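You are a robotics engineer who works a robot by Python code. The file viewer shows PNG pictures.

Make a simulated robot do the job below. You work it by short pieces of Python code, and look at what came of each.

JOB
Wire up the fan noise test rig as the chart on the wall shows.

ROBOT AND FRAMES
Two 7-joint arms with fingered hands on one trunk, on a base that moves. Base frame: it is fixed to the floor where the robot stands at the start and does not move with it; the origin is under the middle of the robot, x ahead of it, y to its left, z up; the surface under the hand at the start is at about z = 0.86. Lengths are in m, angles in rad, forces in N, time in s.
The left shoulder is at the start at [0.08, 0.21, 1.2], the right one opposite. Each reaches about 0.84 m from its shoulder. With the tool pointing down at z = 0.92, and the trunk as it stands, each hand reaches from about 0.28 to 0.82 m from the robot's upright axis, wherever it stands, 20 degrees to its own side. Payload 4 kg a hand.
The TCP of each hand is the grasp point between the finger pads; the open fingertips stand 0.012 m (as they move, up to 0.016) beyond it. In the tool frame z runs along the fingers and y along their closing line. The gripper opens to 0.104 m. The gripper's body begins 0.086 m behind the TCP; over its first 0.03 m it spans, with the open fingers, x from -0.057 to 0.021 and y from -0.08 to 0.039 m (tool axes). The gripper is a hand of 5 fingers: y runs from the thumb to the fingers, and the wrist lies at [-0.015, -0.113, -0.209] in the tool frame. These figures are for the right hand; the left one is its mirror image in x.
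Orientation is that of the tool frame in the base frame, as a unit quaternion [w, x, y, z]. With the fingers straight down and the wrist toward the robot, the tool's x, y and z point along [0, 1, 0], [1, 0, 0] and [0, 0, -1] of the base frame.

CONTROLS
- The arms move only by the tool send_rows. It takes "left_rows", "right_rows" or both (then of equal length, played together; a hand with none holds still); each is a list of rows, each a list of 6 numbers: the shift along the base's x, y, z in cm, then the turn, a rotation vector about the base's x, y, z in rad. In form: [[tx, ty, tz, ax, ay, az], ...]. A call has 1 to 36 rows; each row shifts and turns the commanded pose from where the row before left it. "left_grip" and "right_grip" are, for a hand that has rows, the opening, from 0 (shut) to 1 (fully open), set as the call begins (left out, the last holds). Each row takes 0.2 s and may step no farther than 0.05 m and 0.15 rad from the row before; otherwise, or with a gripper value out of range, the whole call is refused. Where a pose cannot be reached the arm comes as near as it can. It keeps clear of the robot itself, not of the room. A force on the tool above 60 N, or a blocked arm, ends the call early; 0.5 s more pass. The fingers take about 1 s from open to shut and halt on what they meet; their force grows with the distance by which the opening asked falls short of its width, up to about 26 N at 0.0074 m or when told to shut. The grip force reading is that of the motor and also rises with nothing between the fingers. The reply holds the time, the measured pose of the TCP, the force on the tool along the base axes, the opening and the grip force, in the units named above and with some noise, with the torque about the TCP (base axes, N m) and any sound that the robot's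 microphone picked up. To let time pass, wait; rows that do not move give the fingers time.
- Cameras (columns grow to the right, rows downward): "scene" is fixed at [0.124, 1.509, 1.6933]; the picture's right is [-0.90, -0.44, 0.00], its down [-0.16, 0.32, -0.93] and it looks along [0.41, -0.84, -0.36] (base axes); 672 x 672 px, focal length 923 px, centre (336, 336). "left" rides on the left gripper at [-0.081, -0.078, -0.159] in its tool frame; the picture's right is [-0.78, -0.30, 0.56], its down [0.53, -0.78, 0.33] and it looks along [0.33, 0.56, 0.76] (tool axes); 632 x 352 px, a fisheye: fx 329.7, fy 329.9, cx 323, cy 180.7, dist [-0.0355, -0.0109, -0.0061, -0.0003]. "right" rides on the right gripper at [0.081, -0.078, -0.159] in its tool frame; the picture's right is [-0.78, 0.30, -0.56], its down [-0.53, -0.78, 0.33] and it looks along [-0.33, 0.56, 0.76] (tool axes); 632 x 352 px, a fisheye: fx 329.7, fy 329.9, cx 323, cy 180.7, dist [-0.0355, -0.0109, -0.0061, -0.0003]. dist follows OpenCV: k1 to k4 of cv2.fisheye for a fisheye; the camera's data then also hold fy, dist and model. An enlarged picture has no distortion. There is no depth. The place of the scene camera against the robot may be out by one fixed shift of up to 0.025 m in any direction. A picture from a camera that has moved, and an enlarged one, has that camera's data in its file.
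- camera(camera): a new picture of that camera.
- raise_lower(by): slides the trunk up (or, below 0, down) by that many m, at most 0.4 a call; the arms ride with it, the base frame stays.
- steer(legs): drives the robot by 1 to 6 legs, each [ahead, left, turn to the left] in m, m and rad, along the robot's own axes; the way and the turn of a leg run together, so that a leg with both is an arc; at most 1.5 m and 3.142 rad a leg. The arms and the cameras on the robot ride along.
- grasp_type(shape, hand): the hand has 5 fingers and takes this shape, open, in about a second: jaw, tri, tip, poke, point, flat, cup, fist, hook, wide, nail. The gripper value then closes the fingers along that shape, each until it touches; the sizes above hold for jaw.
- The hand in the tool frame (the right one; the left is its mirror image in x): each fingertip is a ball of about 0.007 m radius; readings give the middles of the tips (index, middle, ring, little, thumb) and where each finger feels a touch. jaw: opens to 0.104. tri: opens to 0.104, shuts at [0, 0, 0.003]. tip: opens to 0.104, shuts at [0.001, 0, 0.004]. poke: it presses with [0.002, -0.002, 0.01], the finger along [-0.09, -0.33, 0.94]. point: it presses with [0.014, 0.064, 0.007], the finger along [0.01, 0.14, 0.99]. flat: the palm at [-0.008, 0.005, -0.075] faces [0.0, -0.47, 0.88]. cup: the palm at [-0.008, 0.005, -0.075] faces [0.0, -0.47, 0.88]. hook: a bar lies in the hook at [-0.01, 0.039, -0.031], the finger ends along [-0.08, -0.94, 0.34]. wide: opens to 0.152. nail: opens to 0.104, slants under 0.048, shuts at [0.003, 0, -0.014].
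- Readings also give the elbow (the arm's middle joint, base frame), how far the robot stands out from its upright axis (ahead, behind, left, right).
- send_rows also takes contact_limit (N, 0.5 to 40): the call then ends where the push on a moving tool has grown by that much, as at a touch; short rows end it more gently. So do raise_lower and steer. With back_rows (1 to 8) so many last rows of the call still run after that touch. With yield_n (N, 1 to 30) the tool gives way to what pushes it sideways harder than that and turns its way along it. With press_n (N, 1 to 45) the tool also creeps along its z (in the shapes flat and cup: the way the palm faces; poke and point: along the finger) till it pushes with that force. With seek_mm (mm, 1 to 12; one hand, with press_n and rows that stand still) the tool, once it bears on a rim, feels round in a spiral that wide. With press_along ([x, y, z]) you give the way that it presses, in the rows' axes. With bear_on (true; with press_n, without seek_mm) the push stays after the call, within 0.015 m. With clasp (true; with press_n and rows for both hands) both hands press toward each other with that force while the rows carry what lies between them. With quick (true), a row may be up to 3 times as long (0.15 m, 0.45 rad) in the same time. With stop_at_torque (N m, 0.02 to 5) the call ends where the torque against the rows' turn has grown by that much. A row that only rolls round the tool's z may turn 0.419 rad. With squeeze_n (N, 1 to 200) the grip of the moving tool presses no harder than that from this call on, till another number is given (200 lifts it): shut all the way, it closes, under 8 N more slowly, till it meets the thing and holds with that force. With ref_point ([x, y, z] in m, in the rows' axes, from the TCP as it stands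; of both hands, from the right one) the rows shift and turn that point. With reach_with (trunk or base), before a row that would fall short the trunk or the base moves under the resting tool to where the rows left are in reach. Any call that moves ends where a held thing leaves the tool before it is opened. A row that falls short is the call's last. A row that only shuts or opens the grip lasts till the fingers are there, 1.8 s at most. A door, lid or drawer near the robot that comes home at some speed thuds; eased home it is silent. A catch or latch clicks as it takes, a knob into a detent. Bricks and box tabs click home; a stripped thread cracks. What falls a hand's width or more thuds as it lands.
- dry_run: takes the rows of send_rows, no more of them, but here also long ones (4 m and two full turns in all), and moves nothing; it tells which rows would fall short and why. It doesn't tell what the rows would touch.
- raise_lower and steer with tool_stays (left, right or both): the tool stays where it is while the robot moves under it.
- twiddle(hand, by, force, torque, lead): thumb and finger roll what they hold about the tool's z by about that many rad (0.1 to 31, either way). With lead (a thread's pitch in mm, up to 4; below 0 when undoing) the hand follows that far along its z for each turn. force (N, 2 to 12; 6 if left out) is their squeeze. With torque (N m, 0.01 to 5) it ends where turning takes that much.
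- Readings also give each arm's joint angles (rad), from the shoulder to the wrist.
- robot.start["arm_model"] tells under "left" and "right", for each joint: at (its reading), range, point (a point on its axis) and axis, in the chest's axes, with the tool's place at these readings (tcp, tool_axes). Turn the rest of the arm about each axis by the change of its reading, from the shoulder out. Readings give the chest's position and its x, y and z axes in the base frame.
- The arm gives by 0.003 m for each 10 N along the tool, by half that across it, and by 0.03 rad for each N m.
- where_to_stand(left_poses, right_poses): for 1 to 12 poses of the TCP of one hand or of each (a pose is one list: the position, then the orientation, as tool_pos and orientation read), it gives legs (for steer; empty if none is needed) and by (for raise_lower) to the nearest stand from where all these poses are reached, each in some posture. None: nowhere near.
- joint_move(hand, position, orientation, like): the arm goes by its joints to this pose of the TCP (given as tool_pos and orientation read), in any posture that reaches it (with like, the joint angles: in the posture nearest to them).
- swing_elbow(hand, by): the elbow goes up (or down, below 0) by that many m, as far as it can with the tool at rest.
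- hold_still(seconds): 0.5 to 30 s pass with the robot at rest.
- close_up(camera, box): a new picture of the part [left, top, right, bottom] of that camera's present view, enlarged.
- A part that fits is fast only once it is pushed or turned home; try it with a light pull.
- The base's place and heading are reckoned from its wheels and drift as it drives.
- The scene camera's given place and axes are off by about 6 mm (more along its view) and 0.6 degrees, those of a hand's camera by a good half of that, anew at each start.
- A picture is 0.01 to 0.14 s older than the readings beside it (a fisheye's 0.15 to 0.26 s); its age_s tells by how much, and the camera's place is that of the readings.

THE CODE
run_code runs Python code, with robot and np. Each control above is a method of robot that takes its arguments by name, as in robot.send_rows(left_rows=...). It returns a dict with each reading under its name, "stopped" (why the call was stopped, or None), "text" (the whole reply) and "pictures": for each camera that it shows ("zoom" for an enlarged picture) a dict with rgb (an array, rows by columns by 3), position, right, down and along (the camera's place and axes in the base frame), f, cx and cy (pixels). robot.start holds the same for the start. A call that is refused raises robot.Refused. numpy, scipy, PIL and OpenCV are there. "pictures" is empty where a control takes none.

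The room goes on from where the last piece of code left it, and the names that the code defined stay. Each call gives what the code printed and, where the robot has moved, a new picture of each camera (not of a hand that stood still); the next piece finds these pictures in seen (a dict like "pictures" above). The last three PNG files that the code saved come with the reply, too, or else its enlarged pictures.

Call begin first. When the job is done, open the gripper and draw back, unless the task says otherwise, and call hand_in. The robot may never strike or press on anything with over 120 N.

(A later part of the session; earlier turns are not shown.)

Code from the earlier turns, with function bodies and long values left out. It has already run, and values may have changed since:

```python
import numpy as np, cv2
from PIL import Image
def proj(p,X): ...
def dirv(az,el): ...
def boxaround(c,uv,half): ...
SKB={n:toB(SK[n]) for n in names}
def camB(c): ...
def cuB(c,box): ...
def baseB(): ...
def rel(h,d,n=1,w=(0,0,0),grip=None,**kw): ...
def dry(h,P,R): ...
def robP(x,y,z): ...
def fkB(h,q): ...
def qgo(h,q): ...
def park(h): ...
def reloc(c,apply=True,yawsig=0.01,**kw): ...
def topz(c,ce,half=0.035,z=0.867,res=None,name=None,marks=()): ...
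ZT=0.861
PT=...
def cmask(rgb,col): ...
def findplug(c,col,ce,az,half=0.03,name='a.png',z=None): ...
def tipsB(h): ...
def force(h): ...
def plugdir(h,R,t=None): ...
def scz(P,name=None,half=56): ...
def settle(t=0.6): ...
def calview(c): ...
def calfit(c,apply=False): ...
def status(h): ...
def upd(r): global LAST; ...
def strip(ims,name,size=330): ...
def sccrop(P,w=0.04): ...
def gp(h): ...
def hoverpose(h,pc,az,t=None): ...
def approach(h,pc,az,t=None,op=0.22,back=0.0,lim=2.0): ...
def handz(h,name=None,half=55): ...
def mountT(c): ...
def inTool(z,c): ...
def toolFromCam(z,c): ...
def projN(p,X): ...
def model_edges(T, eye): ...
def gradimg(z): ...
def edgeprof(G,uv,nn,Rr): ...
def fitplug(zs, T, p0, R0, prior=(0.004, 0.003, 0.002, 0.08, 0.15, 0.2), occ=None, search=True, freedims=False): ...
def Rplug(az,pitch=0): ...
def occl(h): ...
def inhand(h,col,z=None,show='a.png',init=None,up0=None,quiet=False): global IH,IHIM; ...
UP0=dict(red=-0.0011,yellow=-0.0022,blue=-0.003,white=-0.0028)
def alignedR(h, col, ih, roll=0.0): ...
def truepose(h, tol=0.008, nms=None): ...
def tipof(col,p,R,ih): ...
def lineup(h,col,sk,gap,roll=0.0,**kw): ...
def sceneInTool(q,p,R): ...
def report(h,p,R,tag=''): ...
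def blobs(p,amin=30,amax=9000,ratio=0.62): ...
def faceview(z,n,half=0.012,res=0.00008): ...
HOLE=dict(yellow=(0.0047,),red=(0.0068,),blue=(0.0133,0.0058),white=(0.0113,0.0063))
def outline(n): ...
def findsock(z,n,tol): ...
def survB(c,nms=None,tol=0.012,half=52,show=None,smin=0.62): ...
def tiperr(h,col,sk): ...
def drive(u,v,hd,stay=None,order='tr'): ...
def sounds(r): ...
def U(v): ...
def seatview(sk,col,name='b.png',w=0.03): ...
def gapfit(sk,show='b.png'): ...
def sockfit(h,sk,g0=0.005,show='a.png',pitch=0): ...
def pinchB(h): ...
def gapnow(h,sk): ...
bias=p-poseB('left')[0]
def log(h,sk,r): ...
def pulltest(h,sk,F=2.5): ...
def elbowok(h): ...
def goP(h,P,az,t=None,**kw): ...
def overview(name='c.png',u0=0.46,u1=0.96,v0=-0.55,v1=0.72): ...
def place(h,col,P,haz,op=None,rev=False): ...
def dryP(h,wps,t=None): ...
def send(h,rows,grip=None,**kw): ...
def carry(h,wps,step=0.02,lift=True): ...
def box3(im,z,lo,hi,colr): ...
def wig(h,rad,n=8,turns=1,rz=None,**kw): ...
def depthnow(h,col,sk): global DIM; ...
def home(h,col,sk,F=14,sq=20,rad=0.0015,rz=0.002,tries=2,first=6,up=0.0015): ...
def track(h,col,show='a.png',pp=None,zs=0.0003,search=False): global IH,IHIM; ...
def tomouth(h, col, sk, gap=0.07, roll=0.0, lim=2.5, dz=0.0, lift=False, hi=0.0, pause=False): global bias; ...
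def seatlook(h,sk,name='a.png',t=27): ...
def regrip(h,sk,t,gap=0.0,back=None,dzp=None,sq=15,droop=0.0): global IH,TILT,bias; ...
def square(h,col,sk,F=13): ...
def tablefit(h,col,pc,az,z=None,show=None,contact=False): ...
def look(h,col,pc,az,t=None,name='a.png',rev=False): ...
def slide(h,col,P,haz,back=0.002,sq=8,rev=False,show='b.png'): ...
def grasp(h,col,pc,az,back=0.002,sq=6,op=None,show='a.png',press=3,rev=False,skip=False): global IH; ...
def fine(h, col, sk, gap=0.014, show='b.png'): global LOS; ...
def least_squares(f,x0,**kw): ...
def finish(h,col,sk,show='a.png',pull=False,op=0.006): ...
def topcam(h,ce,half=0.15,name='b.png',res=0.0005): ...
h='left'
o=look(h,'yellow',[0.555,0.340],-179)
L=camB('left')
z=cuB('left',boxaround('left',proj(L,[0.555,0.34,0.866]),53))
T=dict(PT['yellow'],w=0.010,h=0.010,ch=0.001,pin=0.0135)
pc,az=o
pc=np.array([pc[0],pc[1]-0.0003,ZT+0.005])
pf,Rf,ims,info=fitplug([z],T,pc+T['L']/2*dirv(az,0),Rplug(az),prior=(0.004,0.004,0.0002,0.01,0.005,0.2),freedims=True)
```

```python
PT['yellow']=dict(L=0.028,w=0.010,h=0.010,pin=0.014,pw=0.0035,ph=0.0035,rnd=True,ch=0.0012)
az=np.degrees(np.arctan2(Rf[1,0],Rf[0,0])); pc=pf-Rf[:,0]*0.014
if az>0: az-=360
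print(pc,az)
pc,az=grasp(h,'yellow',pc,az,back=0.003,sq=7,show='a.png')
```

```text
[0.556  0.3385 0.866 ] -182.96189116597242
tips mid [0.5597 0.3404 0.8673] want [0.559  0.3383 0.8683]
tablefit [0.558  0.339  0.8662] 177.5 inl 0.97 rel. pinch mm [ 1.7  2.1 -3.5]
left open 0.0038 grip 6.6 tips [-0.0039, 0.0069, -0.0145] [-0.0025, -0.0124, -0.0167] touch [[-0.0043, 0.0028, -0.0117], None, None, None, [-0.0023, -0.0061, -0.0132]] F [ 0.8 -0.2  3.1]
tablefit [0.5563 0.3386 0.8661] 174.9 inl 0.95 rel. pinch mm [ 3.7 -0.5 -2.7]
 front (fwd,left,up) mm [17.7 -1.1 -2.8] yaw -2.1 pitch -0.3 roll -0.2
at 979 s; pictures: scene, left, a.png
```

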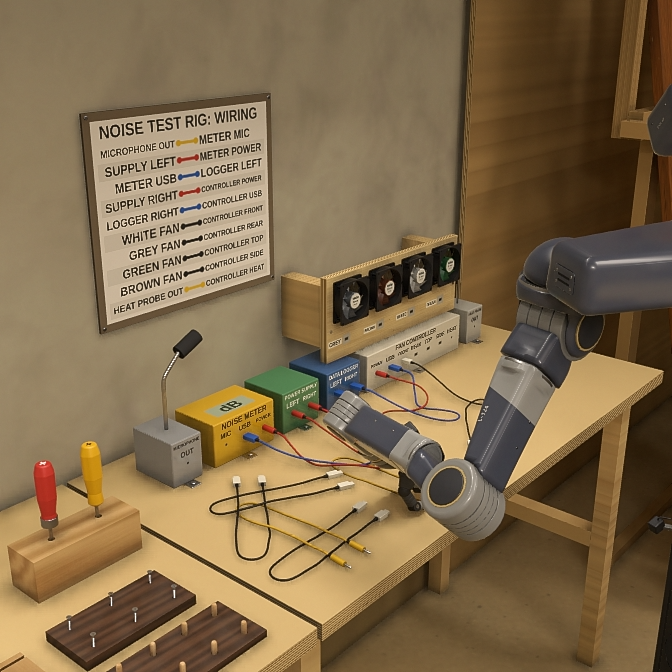

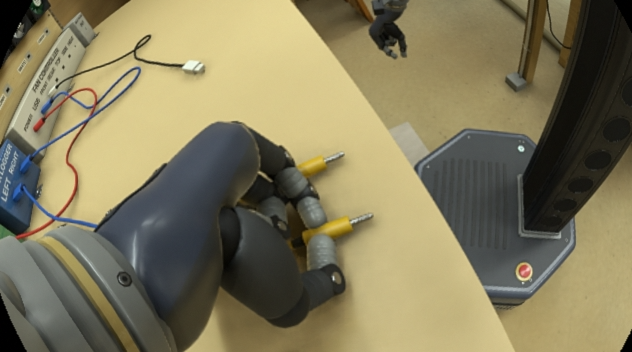

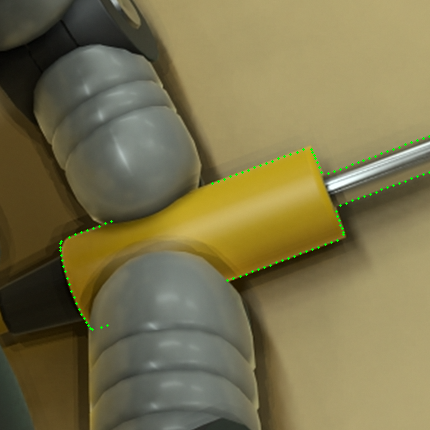

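```python
ok=carry(h,[([0.555,0.30,0.90],-150),([0.555,0.20,0.90],-110),([0.56,0.05,0.895],-90),([0.57,-0.10,0.885],-70)])
print(force(h))
if ok:
    c2,a2=place(h,'yellow',[0.572,-0.11],-65); Y2b=(c2,a2); rel(h,[0,0,0.05],n=3)
settle(); overview('c.png')
```

```text
carried, opening 0.0044
[-0.291  -0.0728 -0.9   ]
tablefit [ 0.571  -0.1115  0.866 ] -81.3 inl 0.66 rel. pinch mm [ 1.  -1.1 -4.3]
at 994 s; pictures: scene, left, c.png
```

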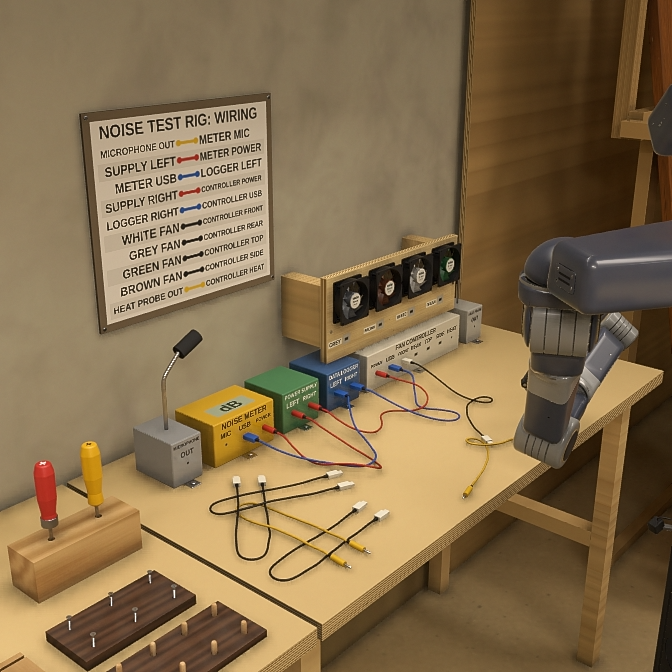

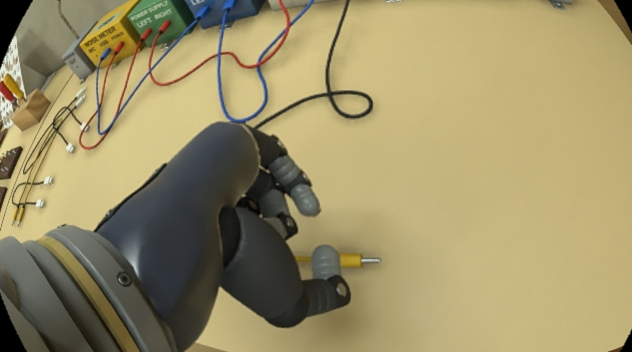

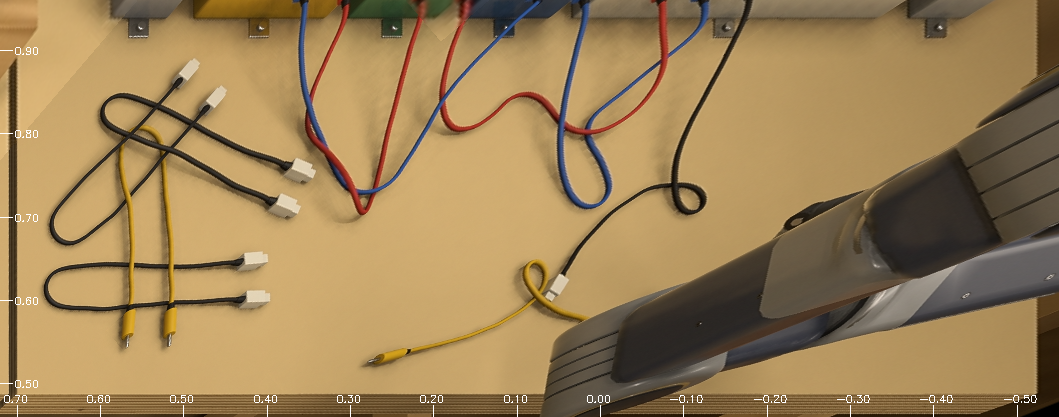

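```python
goP(h,[0.66,0.25,0.99],-30,t=27)
drive(0.162,-0.28,-35)
goP(h,[0.78,-0.12,0.97],-10,t=27); settle(); reloc(h,tol=0.02)
print(baseB())
TILT=15
dryP(h,[([0.62,0.05,0.96],30),([0.55,0.20,0.93],100),([0.534,0.25,0.868],105),([0.534,0.25,0.95],105),([0.60,0.0,1.05],20),([0.70,-0.30,0.95],-40),([0.76,-0.38,0.868],-20)])
TILT=27
dryP(h,[([0.80,-0.408,0.905],0),([0.925,-0.408,0.903],0),([0.80,-0.30,0.905],0),([0.925,-0.30,0.903],0)])
overview('c.png')
```

```text
base [  0.1499  -0.274  -35.2311] None
go: off by [ 0.0018  0.0032 -0.0031] 0.003
reloc ['cREAR', 'cTOP', 'cSIDE', 'cHEAT', 'BROWN', 'WHITE'] du,dv mm [-6.7  2.4] yaw deg -0.08 dz 0.9 maxres mm 0.29
[  0.1568  -0.2776 -35.1529]
21 every row is in reach
9 left hand would fall short: row 5 (row 5: joint 4 at its end (1 is at the shoulder); short by 0.043 m and 0.0 rad; another posture of the arm reaches the last pose; with reach_with the robot looks for a place from which the rows are in reach)
at 1004 s; pictures: scene, right, left, c.png
```

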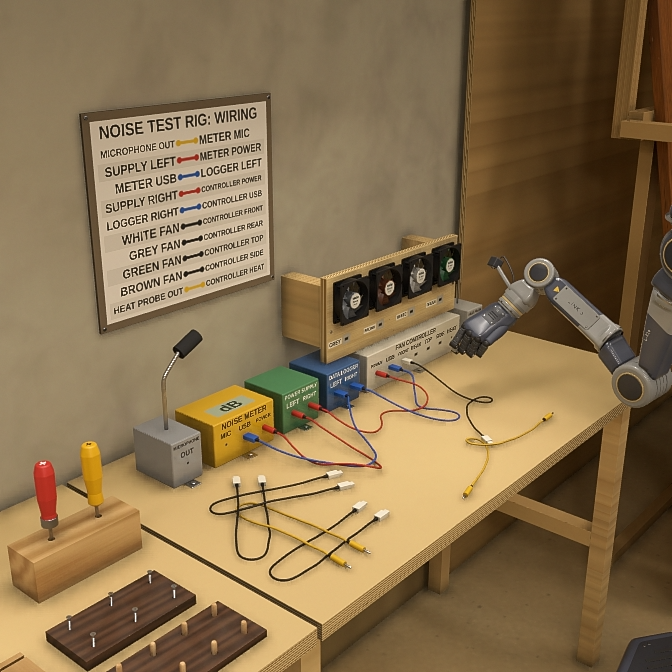

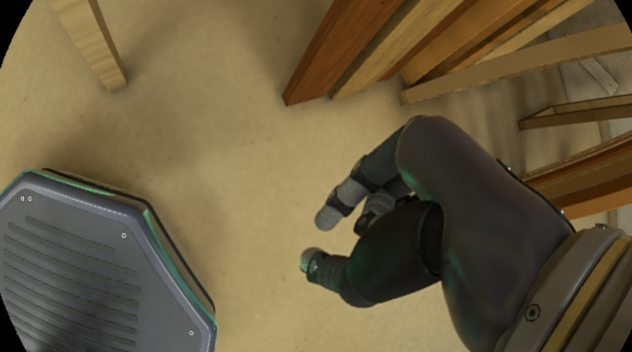

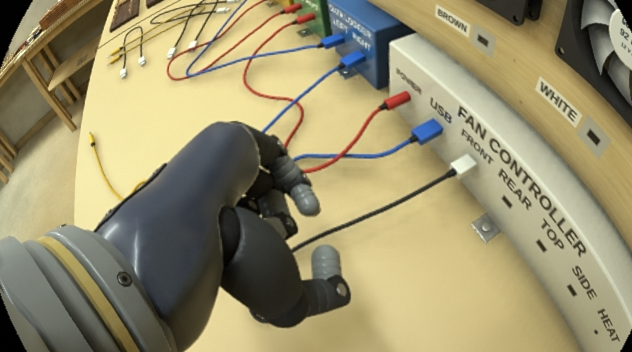

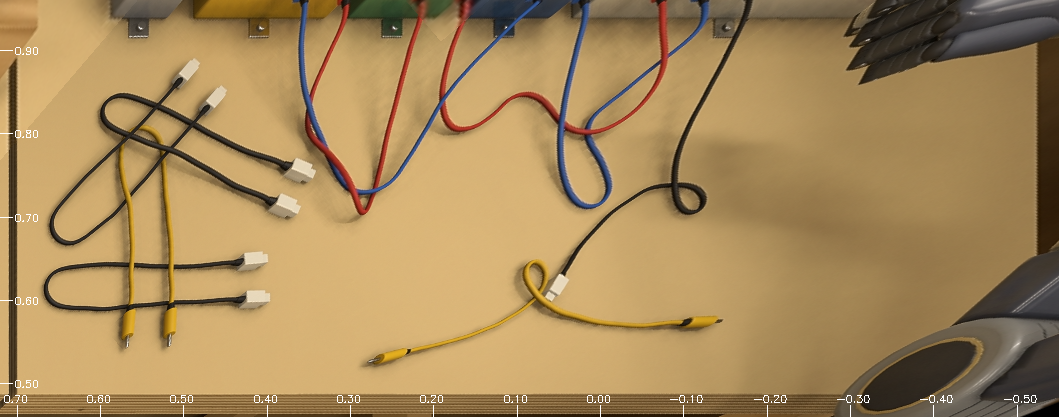

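```python
TILT=15
goP(h,[0.62,0.05,0.96],30); 
o=look(h,'yellow',[0.534,0.25],105); print(o)
pc,az=grasp(h,'yellow',*o,back=0.002,sq=7,show='b.png')
```

```text
yellow centre [0.5377 0.2548] az 104.25 len 0.0288 wid 0.0057
look fit [0.5353 0.2541 0.8661] 104.0 inl 0.91
(array([0.5353, 0.2541, 0.8661]), np.float64(103.99638720505266))
tips mid [0.5341 0.2518 0.8678] want [0.5358 0.2522 0.8683]
tablefit [0.5348 0.2537 0.866 ] 104.2 inl 0.98 rel. pinch mm [ 2.7  0.1 -3.3]
left open 0.0046 grip 7.3 tips [-0.0039, 0.008, -0.0135] [-0.0019, -0.0113, -0.0161] touch [[-0.0031, 0.0048, -0.0118], None, None, None, [-0.001, -0.0059, -0.0138]] F [0.4 0.2 2.9]
tablefit [0.5339 0.2538 0.866 ] 101.0 inl 0.97 rel. pinch mm [ 1.7  0.6 -2.8]
 front (fwd,left,up) mm [15.7 -0.2 -2.8] yaw -2.6 pitch -0.1 roll 0.0
at 1020 s; pictures: scene, left, a.png, b.png
```

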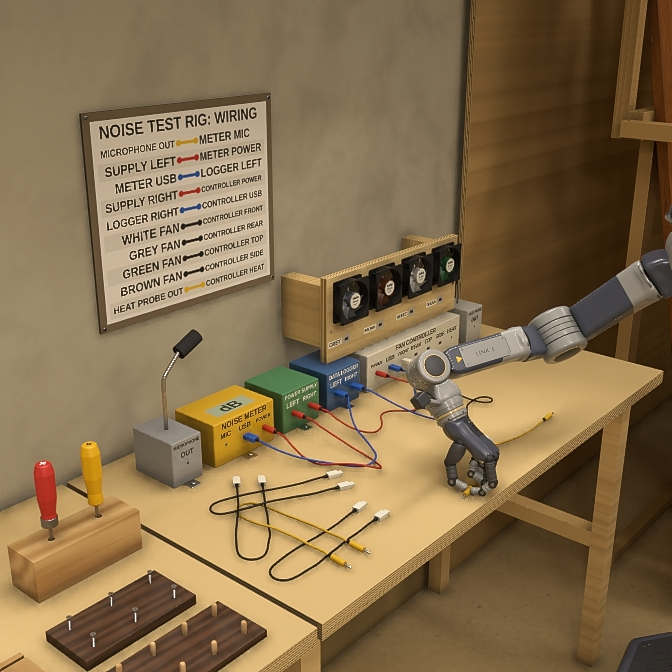

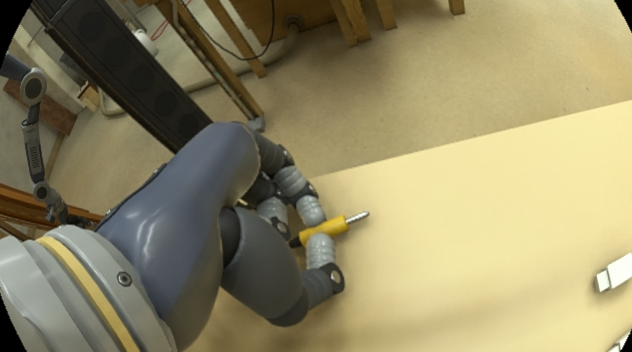

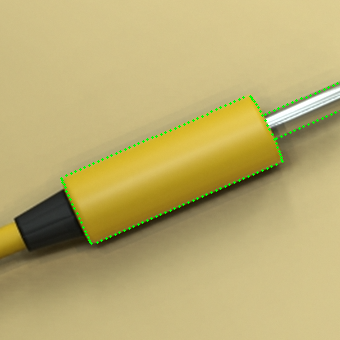

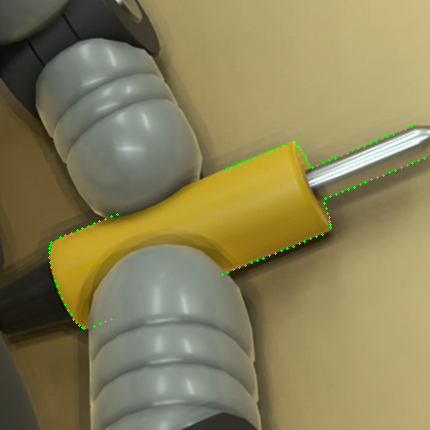

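```python
ok=carry(h,[([0.54,0.20,0.93],80),([0.545,0.05,0.96],20),([0.54,-0.15,0.95],-50),([0.55,-0.30,0.91],-70),([0.60,-0.39,0.885],-50)])
print(force(h))
if ok:
    c2,a2=place(h,'yellow',[0.64,-0.41],-35); Y2a=(c2,a2); rel(h,[0,0,0.06],n=3)
goP(h,[0.76,-0.30,0.99],-10,t=27)
settle(); overview('c.png')
```

```text
carried, opening 0.0051
[-0.9704  0.1683  0.1   ]
tablefit [ 0.6405 -0.4065  0.8661] -42.0 inl 0.76 rel. pinch mm [-2.2  0.4 -5.7]
at 1041 s; pictures: scene, left, c.png
```

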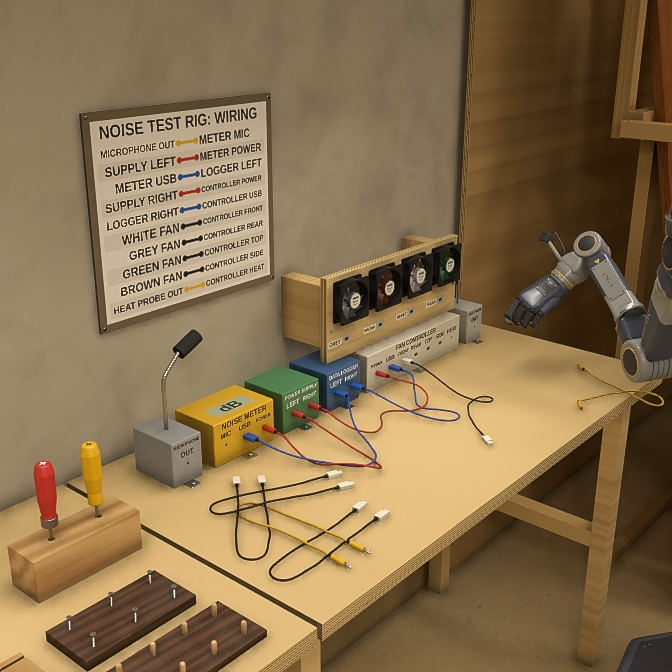

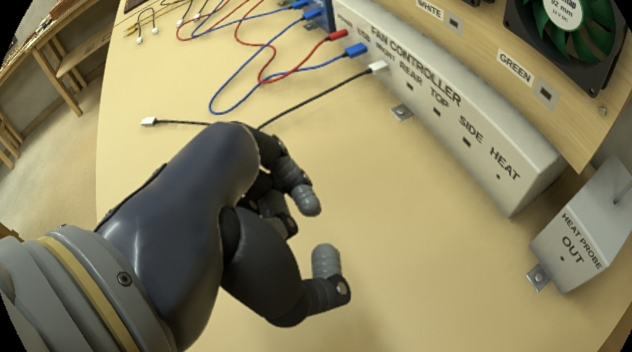

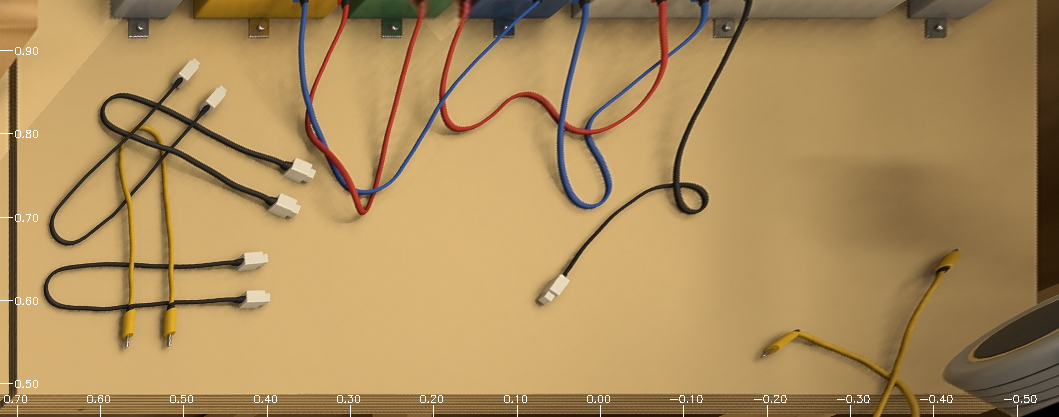

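```python
drive(0.165,-0.395,-35)
TILT=24
goP(h,[0.78,-0.33,0.97],-10,t=27); settle(); reloc(h,tol=0.02); print(baseB())
dryP(h,[([0.64,-0.4065,0.868],-42),([0.80,-0.408,0.905],0),([0.925,-0.408,0.903],0),([0.80,-0.30,0.905],0),([0.925,-0.30,0.903],0)])
print(HOLE,UP0)
L=camB(h); z=cuB(h,boxaround(h,proj(L,SKB['probe']),40)); z2=cuB(h,boxaround(h,proj(L,SKB['cHEAT']),40)); strip([z,z2],'a.png',450)
```

```text
base [  0.1697  -0.392  -35.1529] None
reloc ['cREAR', 'cTOP', 'cSIDE', 'cHEAT', 'probe', 'GREEN'] du,dv mm [0.6 0.1] yaw deg -0.18 dz 0.7 maxres mm 0.39
[  0.1693  -0.3945 -34.974 ]
11 every row is in reach
{'yellow': (0.0047,), 'red': (0.0068,), 'blue': (0.0133, 0.0058), 'white': (0.0113, 0.0063)} {'red': -0.0011, 'yellow': -0.0022, 'blue': -0.003, 'white': -0.0028}
at 1046 s; pictures: scene, right, left, a.png
```

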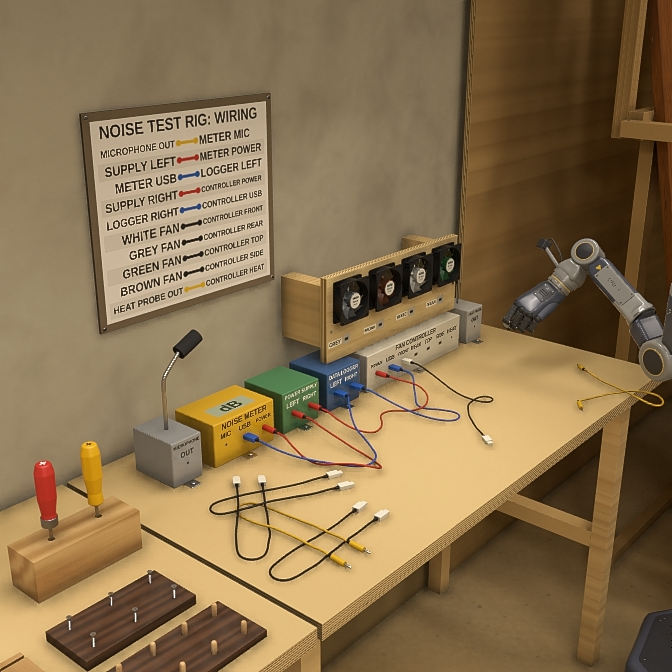

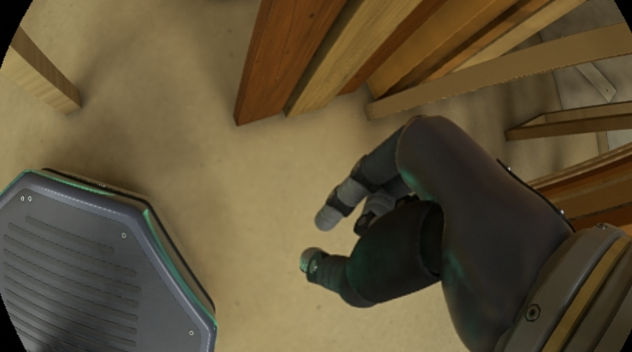

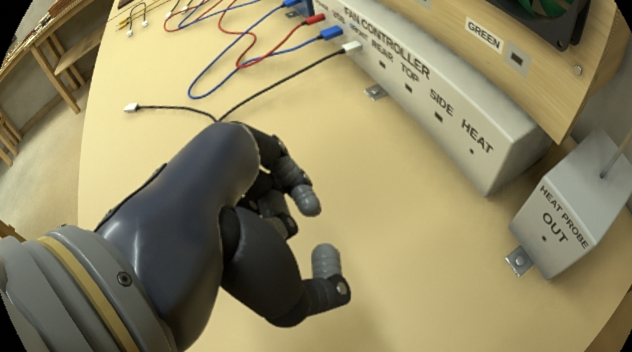

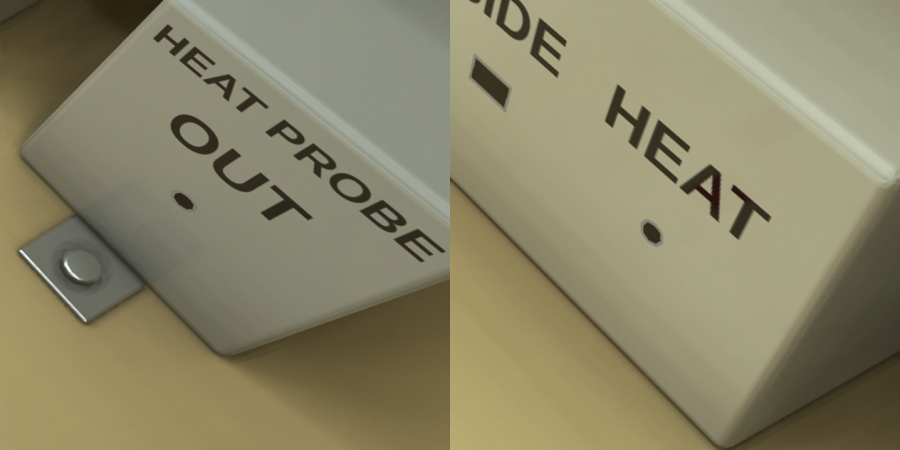

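```python
o=look(h,'yellow',[0.6405,-0.4065],-42); print(o)
pc,az=grasp(h,'yellow',*o,back=0.003,sq=7,show='b.png')
ok=carry(h,[([0.70,-0.41,0.89],-15),([0.78,-0.408,0.885],0)])
if ok:
    track(h,'yellow',search=True,show='b.png')
    print(force(h))
overview('c.png')
```

```text
yellow centre [ 0.6456 -0.4071] az -47.5 len 0.0288 wid 0.011
look fit [ 0.6452 -0.4066  0.866 ] -47.8 inl 0.89
(array([ 0.6452, -0.4066,  0.866 ]), np.float64(-47.77888079960482))
tips mid [ 0.6424 -0.4064  0.8683] want [ 0.6431 -0.4044  0.8683]
tablefit [ 0.6425 -0.4076  0.8662] -44.3 inl 0.82 rel. pinch mm [ 2.6 -0.9 -3.4]
left open 0.0049 grip 6.5 tips [-0.0044, 0.0066, -0.014] [-0.0034, -0.0125, -0.0156] touch [[-0.0019, 0.0046, -0.0126], None, None, None, [-0.0007, -0.0083, -0.0133]] F [-0.2 -0.6  3.9]
tablefit [ 0.6428 -0.4078  0.8663] -49.1 inl 0.81 rel. pinch mm [ 2.2  0.1 -2.5]
 front (fwd,left,up) mm [16.2 -0.2 -2.7] yaw -1.3 pitch -0.5 roll -0.1
carried, opening 0.0035
track inl 0.95 front (fwd,left,up) mm [16.6 -1.6 -2.9] yaw -3.1 pitch -1.2 roll -0.1
[-0.9956  0.2622  0.6   ]
at 1062 s; pictures: scene, left, a.png, b.png, c.png
```

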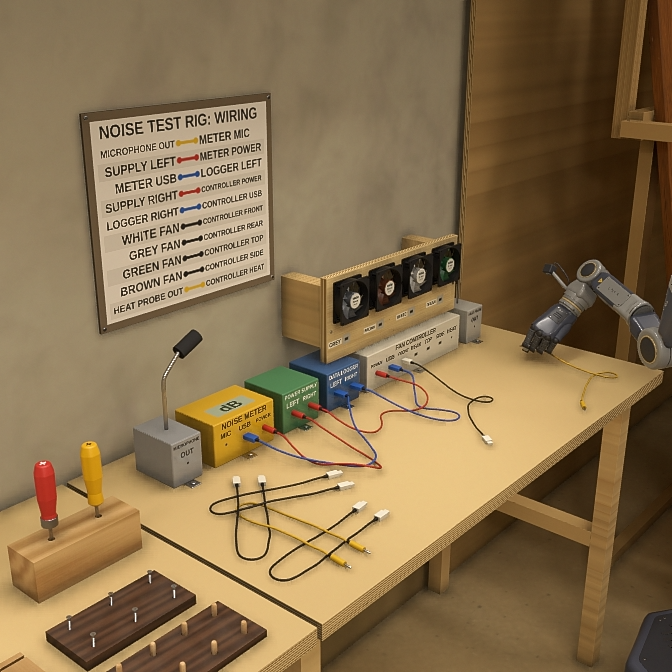

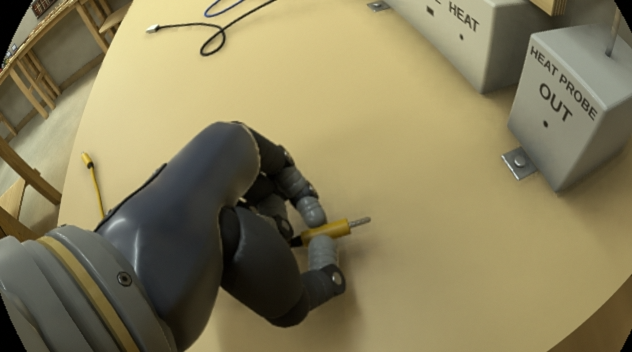

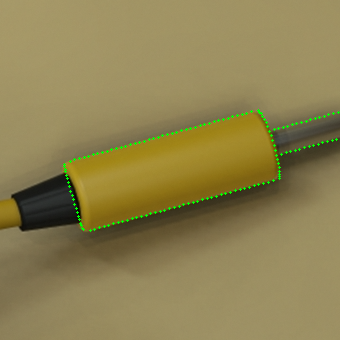

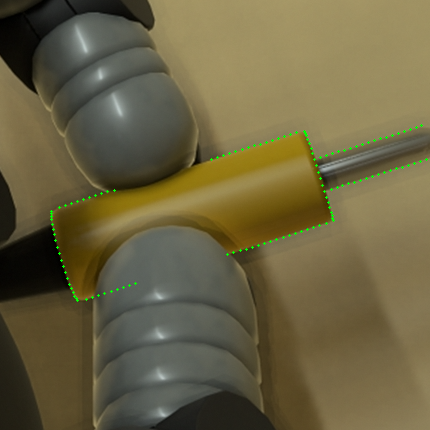

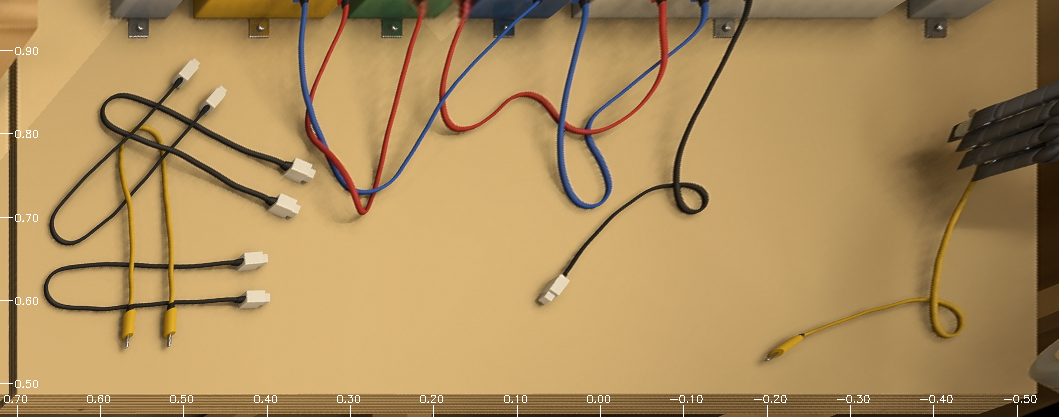

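```python
def mouth2(h,col,sk,hi=0.0,lim=2.0,push=0.008):
    e=tomouth(h,col,sk,pause=True,hi=hi); rel(h,[-0.014-e[0],-e[1],-e[2]],n=5); e,sc=fine(h,col,sk)
    if np.abs(e[1:]).max()>0.004 or abs(e[0]+0.014)>0.005: print('large error, stop'); return None
    rel(h,[-0.003-e[0],-e[1],-e[2]],n=3); r=rel(h,[push,0,0],n=8,contact_limit=lim)
    g=depthnow(h,col,sk); print('mouth gap %.1f (%.2f)'%g,force(h).round(1),sounds(r),r[h+'_opening']); Image.fromarray(DIM).save('a.png'); return g[0]
g=mouth2(h,'yellow','probe',push=0.010)
```

```text
track inl 0.95 front (fwd,left,up) mm [16.6 -1.6 -3.1] yaw -3.3 pitch -1.0 roll -0.1
truepose ['cTOP', 'cSIDE', 'cHEAT', 'probe'] shift mm [ 1.   0.5 -1. ] vs tcp reading [ 0.2 -0.2 -0.8] maxres 0.17
tip-socket mm [-70.2  -0.6   1. ] axis [ 1.    -0.001  0.003] open 0.0035
track inl 0.91 front (fwd,left,up) mm [16.6 -1.9 -3.3] yaw -4.4 pitch -1.1 roll -0.2
fine: tip-socket [-14.9   0.6  -0.9] score 0.91 socket shift [0.6 0.3 0. ]
mouth gap 12.6 (0.82) [-1.  -0.4 -0.2] [] 0.0043
at 1073 s; pictures: scene, left, b.png, a.png
```

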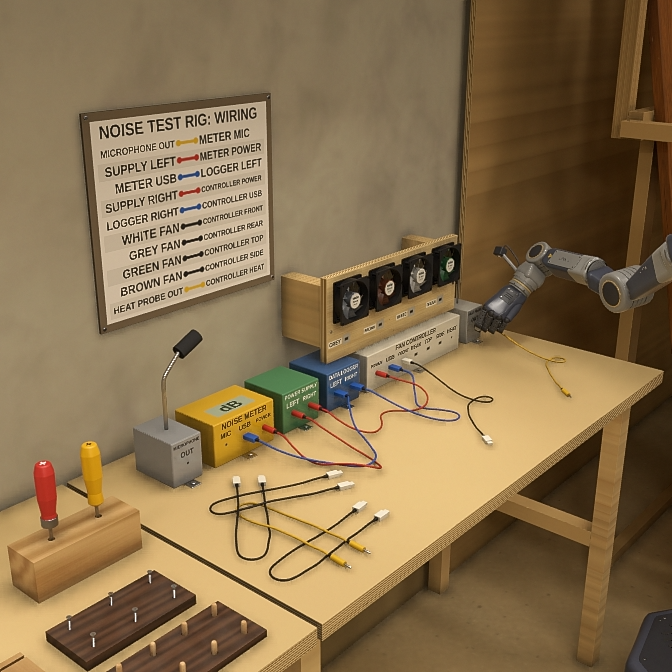

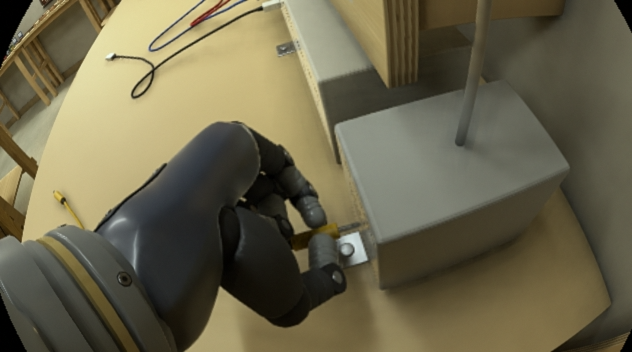

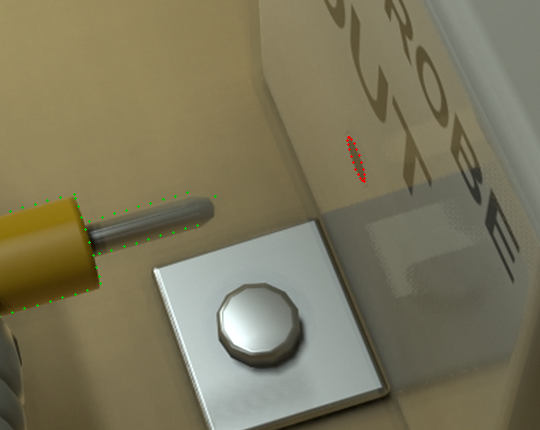

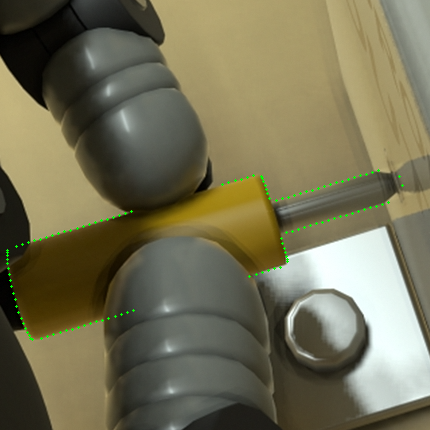

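```python
status(h); track(h,'yellow',search=True,show=None)
L=camB(h); z=cuB(h,boxaround(h,proj(L,SKB['probe']-[0.006,0,0]),30)); Image.fromarray(z['rgb']).save('a.png')
Image.fromarray(sccrop(SKB['probe'],0.03)['rgb']).save('b.png')
print(tiperr(h,'yellow','probe')+bias*1000)
```

```text
left open 0.0043 grip 3.1 tips [-0.0039, 0.0076, -0.0136] [-0.0028, -0.0125, -0.0157] touch [[-0.0012, 0.0033, -0.0085], None, None, None, [-0.0027, -0.0068, -0.0093]] F [-1.  -0.4 -0.2]
track inl 0.72 front (fwd,left,up) mm [12.5 -2.1 -3.4] yaw -4.4 pitch -0.6 roll -0.2
[ 3.4185 -0.9934  0.2763]
at 1073 s; pictures: a.png, b.png
```

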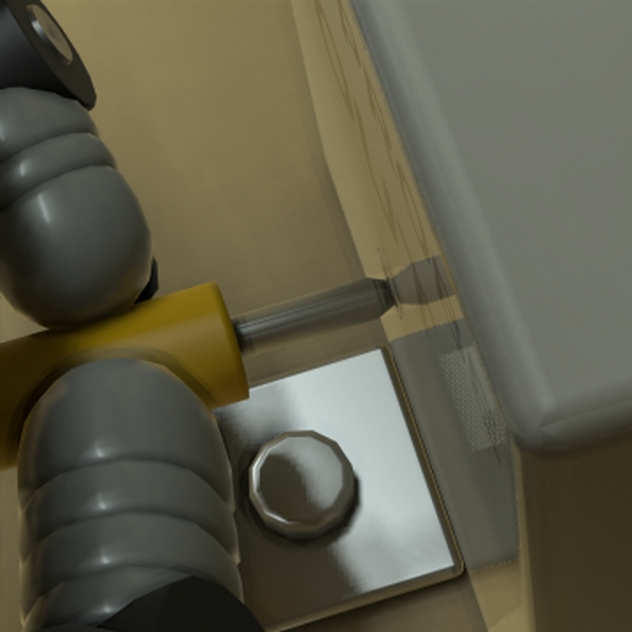

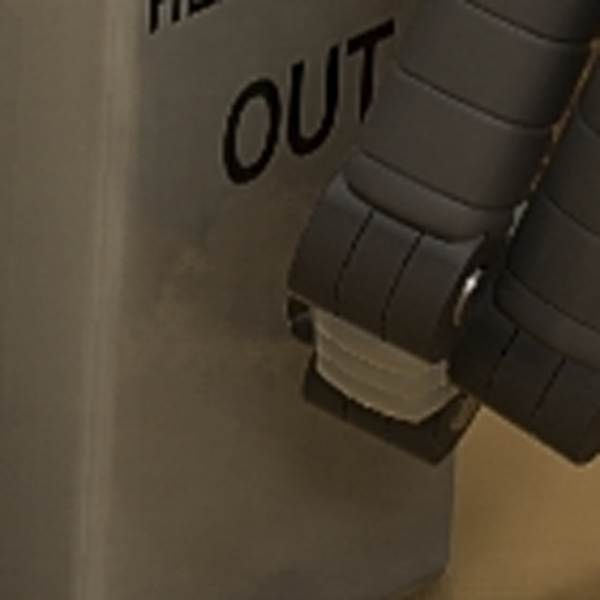

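```python
ok=home(h,'yellow','probe',up=0.0003,tries=0,first=5); Image.fromarray(DIM).save('a.png')
L=camB(h); z=cuB(h,boxaround(h,proj(L,SKB['probe']-[0.010,0,0]),45)); Image.fromarray(z['rgb']).save('b.png'); status(h)
```

```text
pinch [-20.4   0.5   2.9] gap 14.0 (0.76) F [-5.2  0.5 -0.4] op 0.0022 g 19.7 [] 
left open 0.0022 grip 19.7 tips [-0.0023, 0.0083, -0.012] [-0.0009, -0.0112, -0.0153] touch [[0.0003, 0.0032, -0.0077], None, None, None, [0.0002, -0.007, -0.0091]] F [-5.2  0.5 -0.4]
at 1076 s; pictures: scene, a.png, b.png
```

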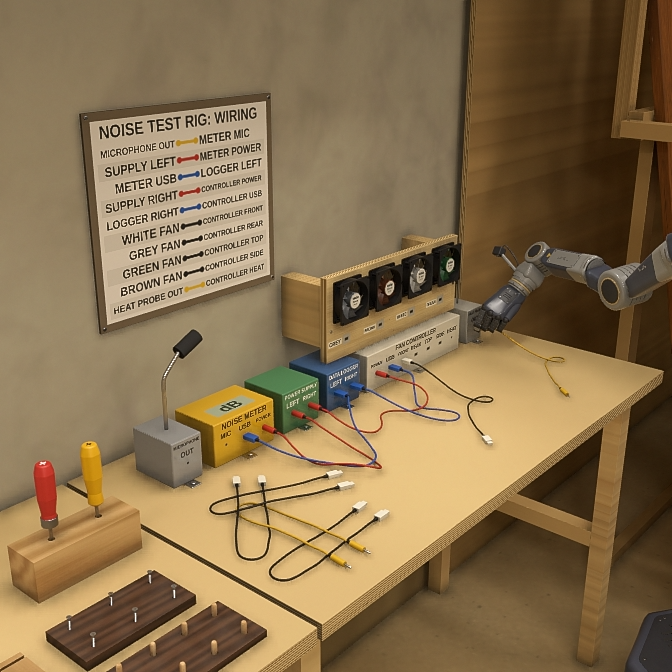

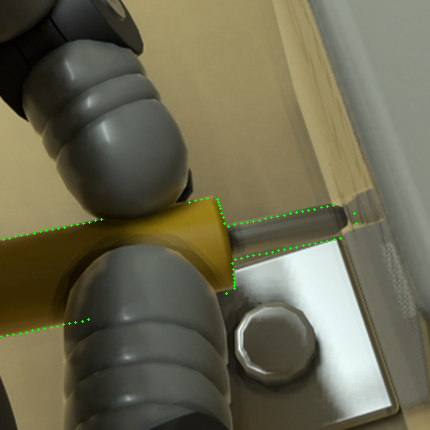

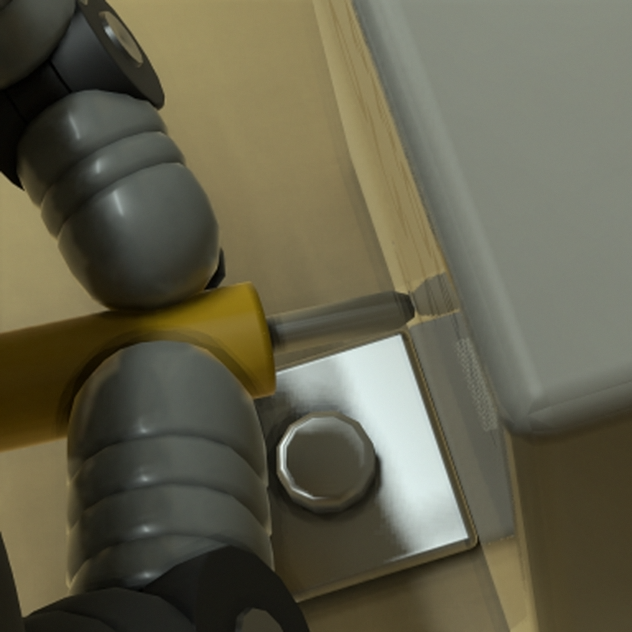

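```python
rel(h,[-0.006,0,0],n=2); rel(h,[0,0,0],n=2,grip=0.0,squeeze_n=7); rel(h,[-0.03,0,0],n=3); status(h)
goP(h,[0.845,-0.408,0.882],0,step=0.012)
c2,a2=place(h,'yellow',[0.853,-0.408],0); rel(h,[0,0,0.012],n=2); settle(0.5)
c2,a2,_=tablefit(h,'yellow',pinchB(h)-[0.007,0,0],0,show='a.png')
```

```text
left open 0.0025 grip 3.8 tips [-0.0044, 0.0068, -0.0136] [-0.0032, -0.0113, -0.015] touch [[-0.0013, 0.0021, -0.0074], None, None, None, [-0.0009, -0.0063, -0.0095]] F [ 0.4 -0.5 -1. ]
tablefit [ 0.8452 -0.4067  0.866 ] -7.8 inl 0.91 rel. pinch mm [-6.8 -0.1 -6. ]
tablefit [ 0.8448 -0.4064  0.8661] -7.9 inl 0.95 rel. pinch mm [ -6.3  -0.9 -17.9]
at 1087 s; pictures: scene, left, a.png
```

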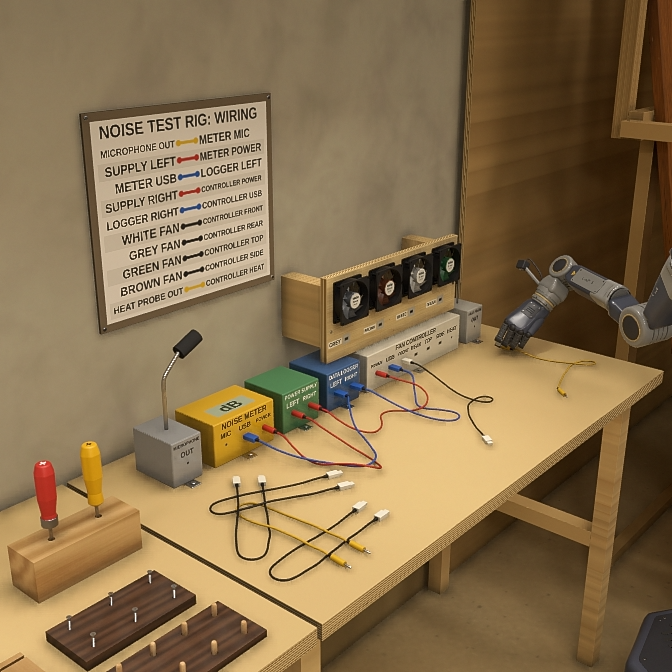

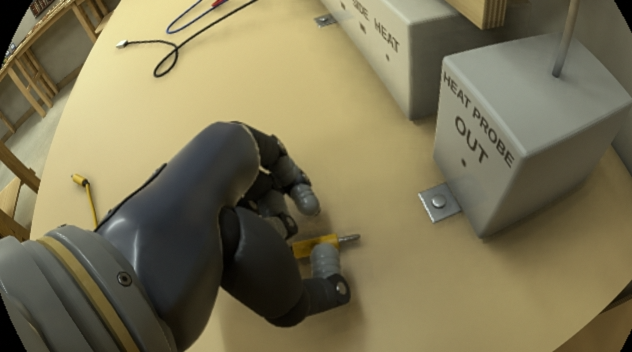

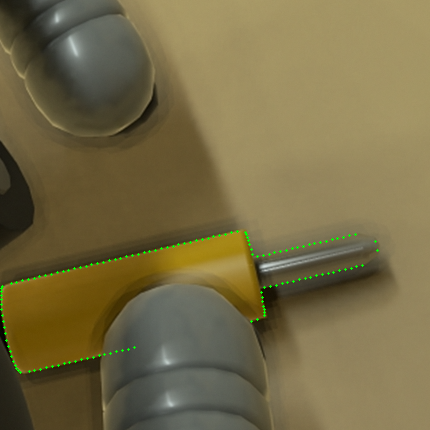

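```python
pc,az=grasp(h,'yellow',c2,a2,back=0.004,sq=7,show='a.png')
rel(h,[0,0,0.03],n=3)
e=tomouth(h,'yellow','probe',gap=0.045,pause=True); rel(h,[-0.012-e[0],-e[1],-e[2]],n=4); e,sc=fine(h,'yellow','probe'); print(LOS)
rel(h,[-0.003-e[0],-e[1],-e[2]],n=2); settle(0.5); status(h)
def sideview(h,col,sk,name='c.png',w=0.018):
    q=sccrop(SKB[sk]-[0.004,0,0],w); Image.fromarray(q['rgb']).save(name); return q
q=sideview(h,'yellow','probe'); print(q['position'],q['f']/((SKB['probe']-q['position'])@q['along'])/1000,'px/mm',proj(q,SKB['probe']),proj(q,SKB['probe']-[0.003,0,0]))
```

```text
tips mid [ 0.8406 -0.4061  0.868 ] want [ 0.8408 -0.4059  0.8683]
tablefit [ 0.8465 -0.4078  0.866 ] -6.8 inl 0.92 rel. pinch mm [ 4.6 -1.6 -2.4]
left open 0.0043 grip 7.6 tips [-0.0038, 0.0066, -0.0147] [-0.0026, -0.0118, -0.016] touch [[-0.0024, 0.005, -0.011], None, None, None, [-0.0015, -0.0077, -0.0122]] F [1.1 1.5 4.1]
tablefit [ 0.846  -0.4069  0.8663] -10.8 inl 0.83 rel. pinch mm [ 4.6 -0.2 -2.5]
 front (fwd,left,up) mm [18.5 -1.2 -2.6] yaw -3.1 pitch -0.2 roll -0.1
track inl 0.96 front (fwd,left,up) mm [18.7 -1.8 -2.7] yaw -3.7 pitch -1.1 roll -0.1
truepose ['cTOP', 'cSIDE', 'cHEAT', 'probe'] shift mm [-1.2  1.  -0.3] vs tcp reading [ 0.6  0.2 -0.9] maxres 0.15
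tip-socket mm [-43.7  -0.9   0.1] axis [ 1.    -0.011 -0.014] open 0.0042
track inl 0.85 front (fwd,left,up) mm [18.6 -1.8 -2.8] yaw -3.7 pitch -1.5 roll -0.1
fine: tip-socket [-12.5  -1.1  -0.6] score 0.90 socket shift [0.1 0.9 0. ]
[ 0.1602  0.4148 -0.8957]
left open 0.0045 grip 3.0 tips [-0.004, 0.0066, -0.0139] [-0.0023, -0.0127, -0.0156] touch [[-0.0028, 0.0024, -0.0122], None, None, None, [-0.0021, -0.007, -0.0139]] F [-0.5  0.5  0.2]
[-0.224   1.5104  1.7035] 16.78410092928892 px/mm [243.5572 287.5241] [286.5219 298.7532]
at 1103 s; pictures: scene, left, a.png, b.png, c.png
```

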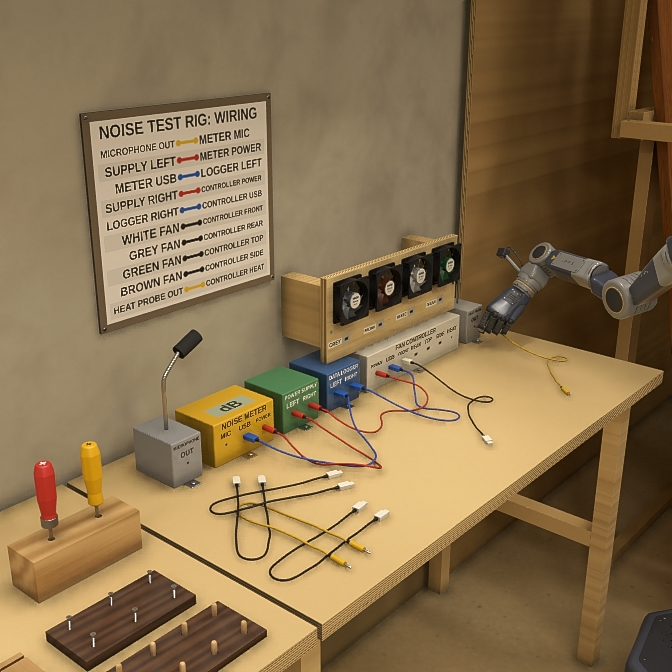

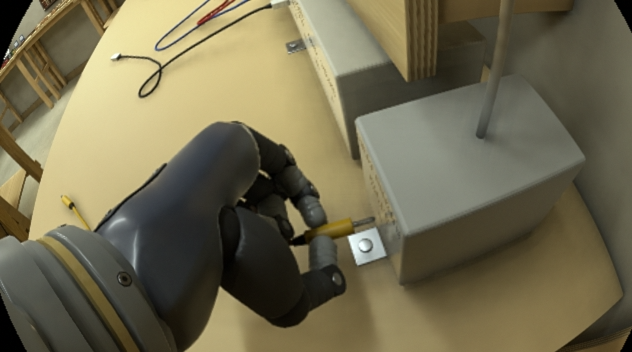

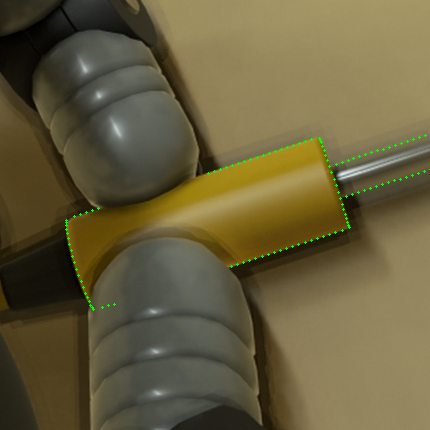

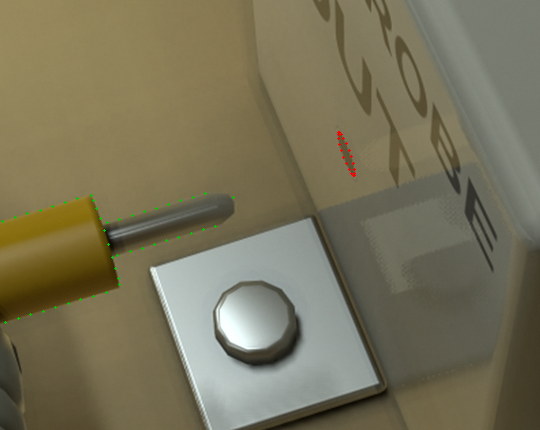

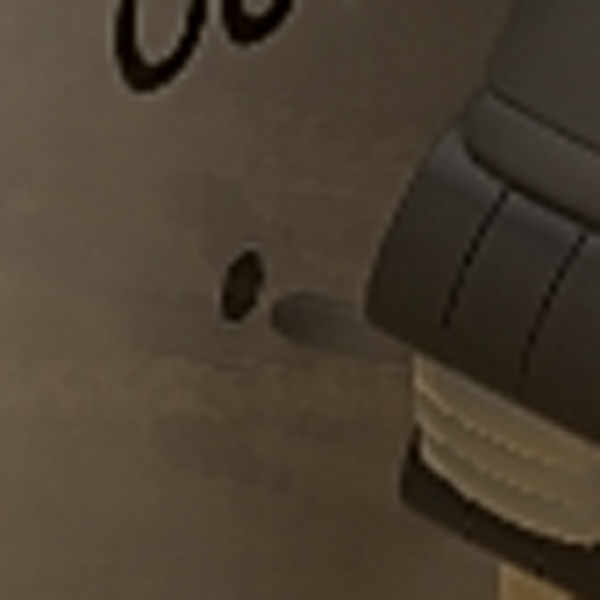

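```python
rel(h,[0.001,-0.0005,0.0011],n=2); settle(0.5)
def twoviews(h,col,sk,name='a.png'):
    q=sccrop(SKB[sk]-[0.004,0,0],0.018); L=camB(h); z=cuB(h,boxaround(h,proj(L,SKB[sk]-[0.004,0,0]),26))
    strip([q,z],name,600); return q,z
q,z=twoviews(h,'yellow','probe'); print(proj(q,SKB['probe']),proj(q,SKB['probe']-[0.002,0,0]))
```

```text
[243.5572 287.5241] [272.193  295.0083]
at 1105 s; pictures: scene, a.png
```

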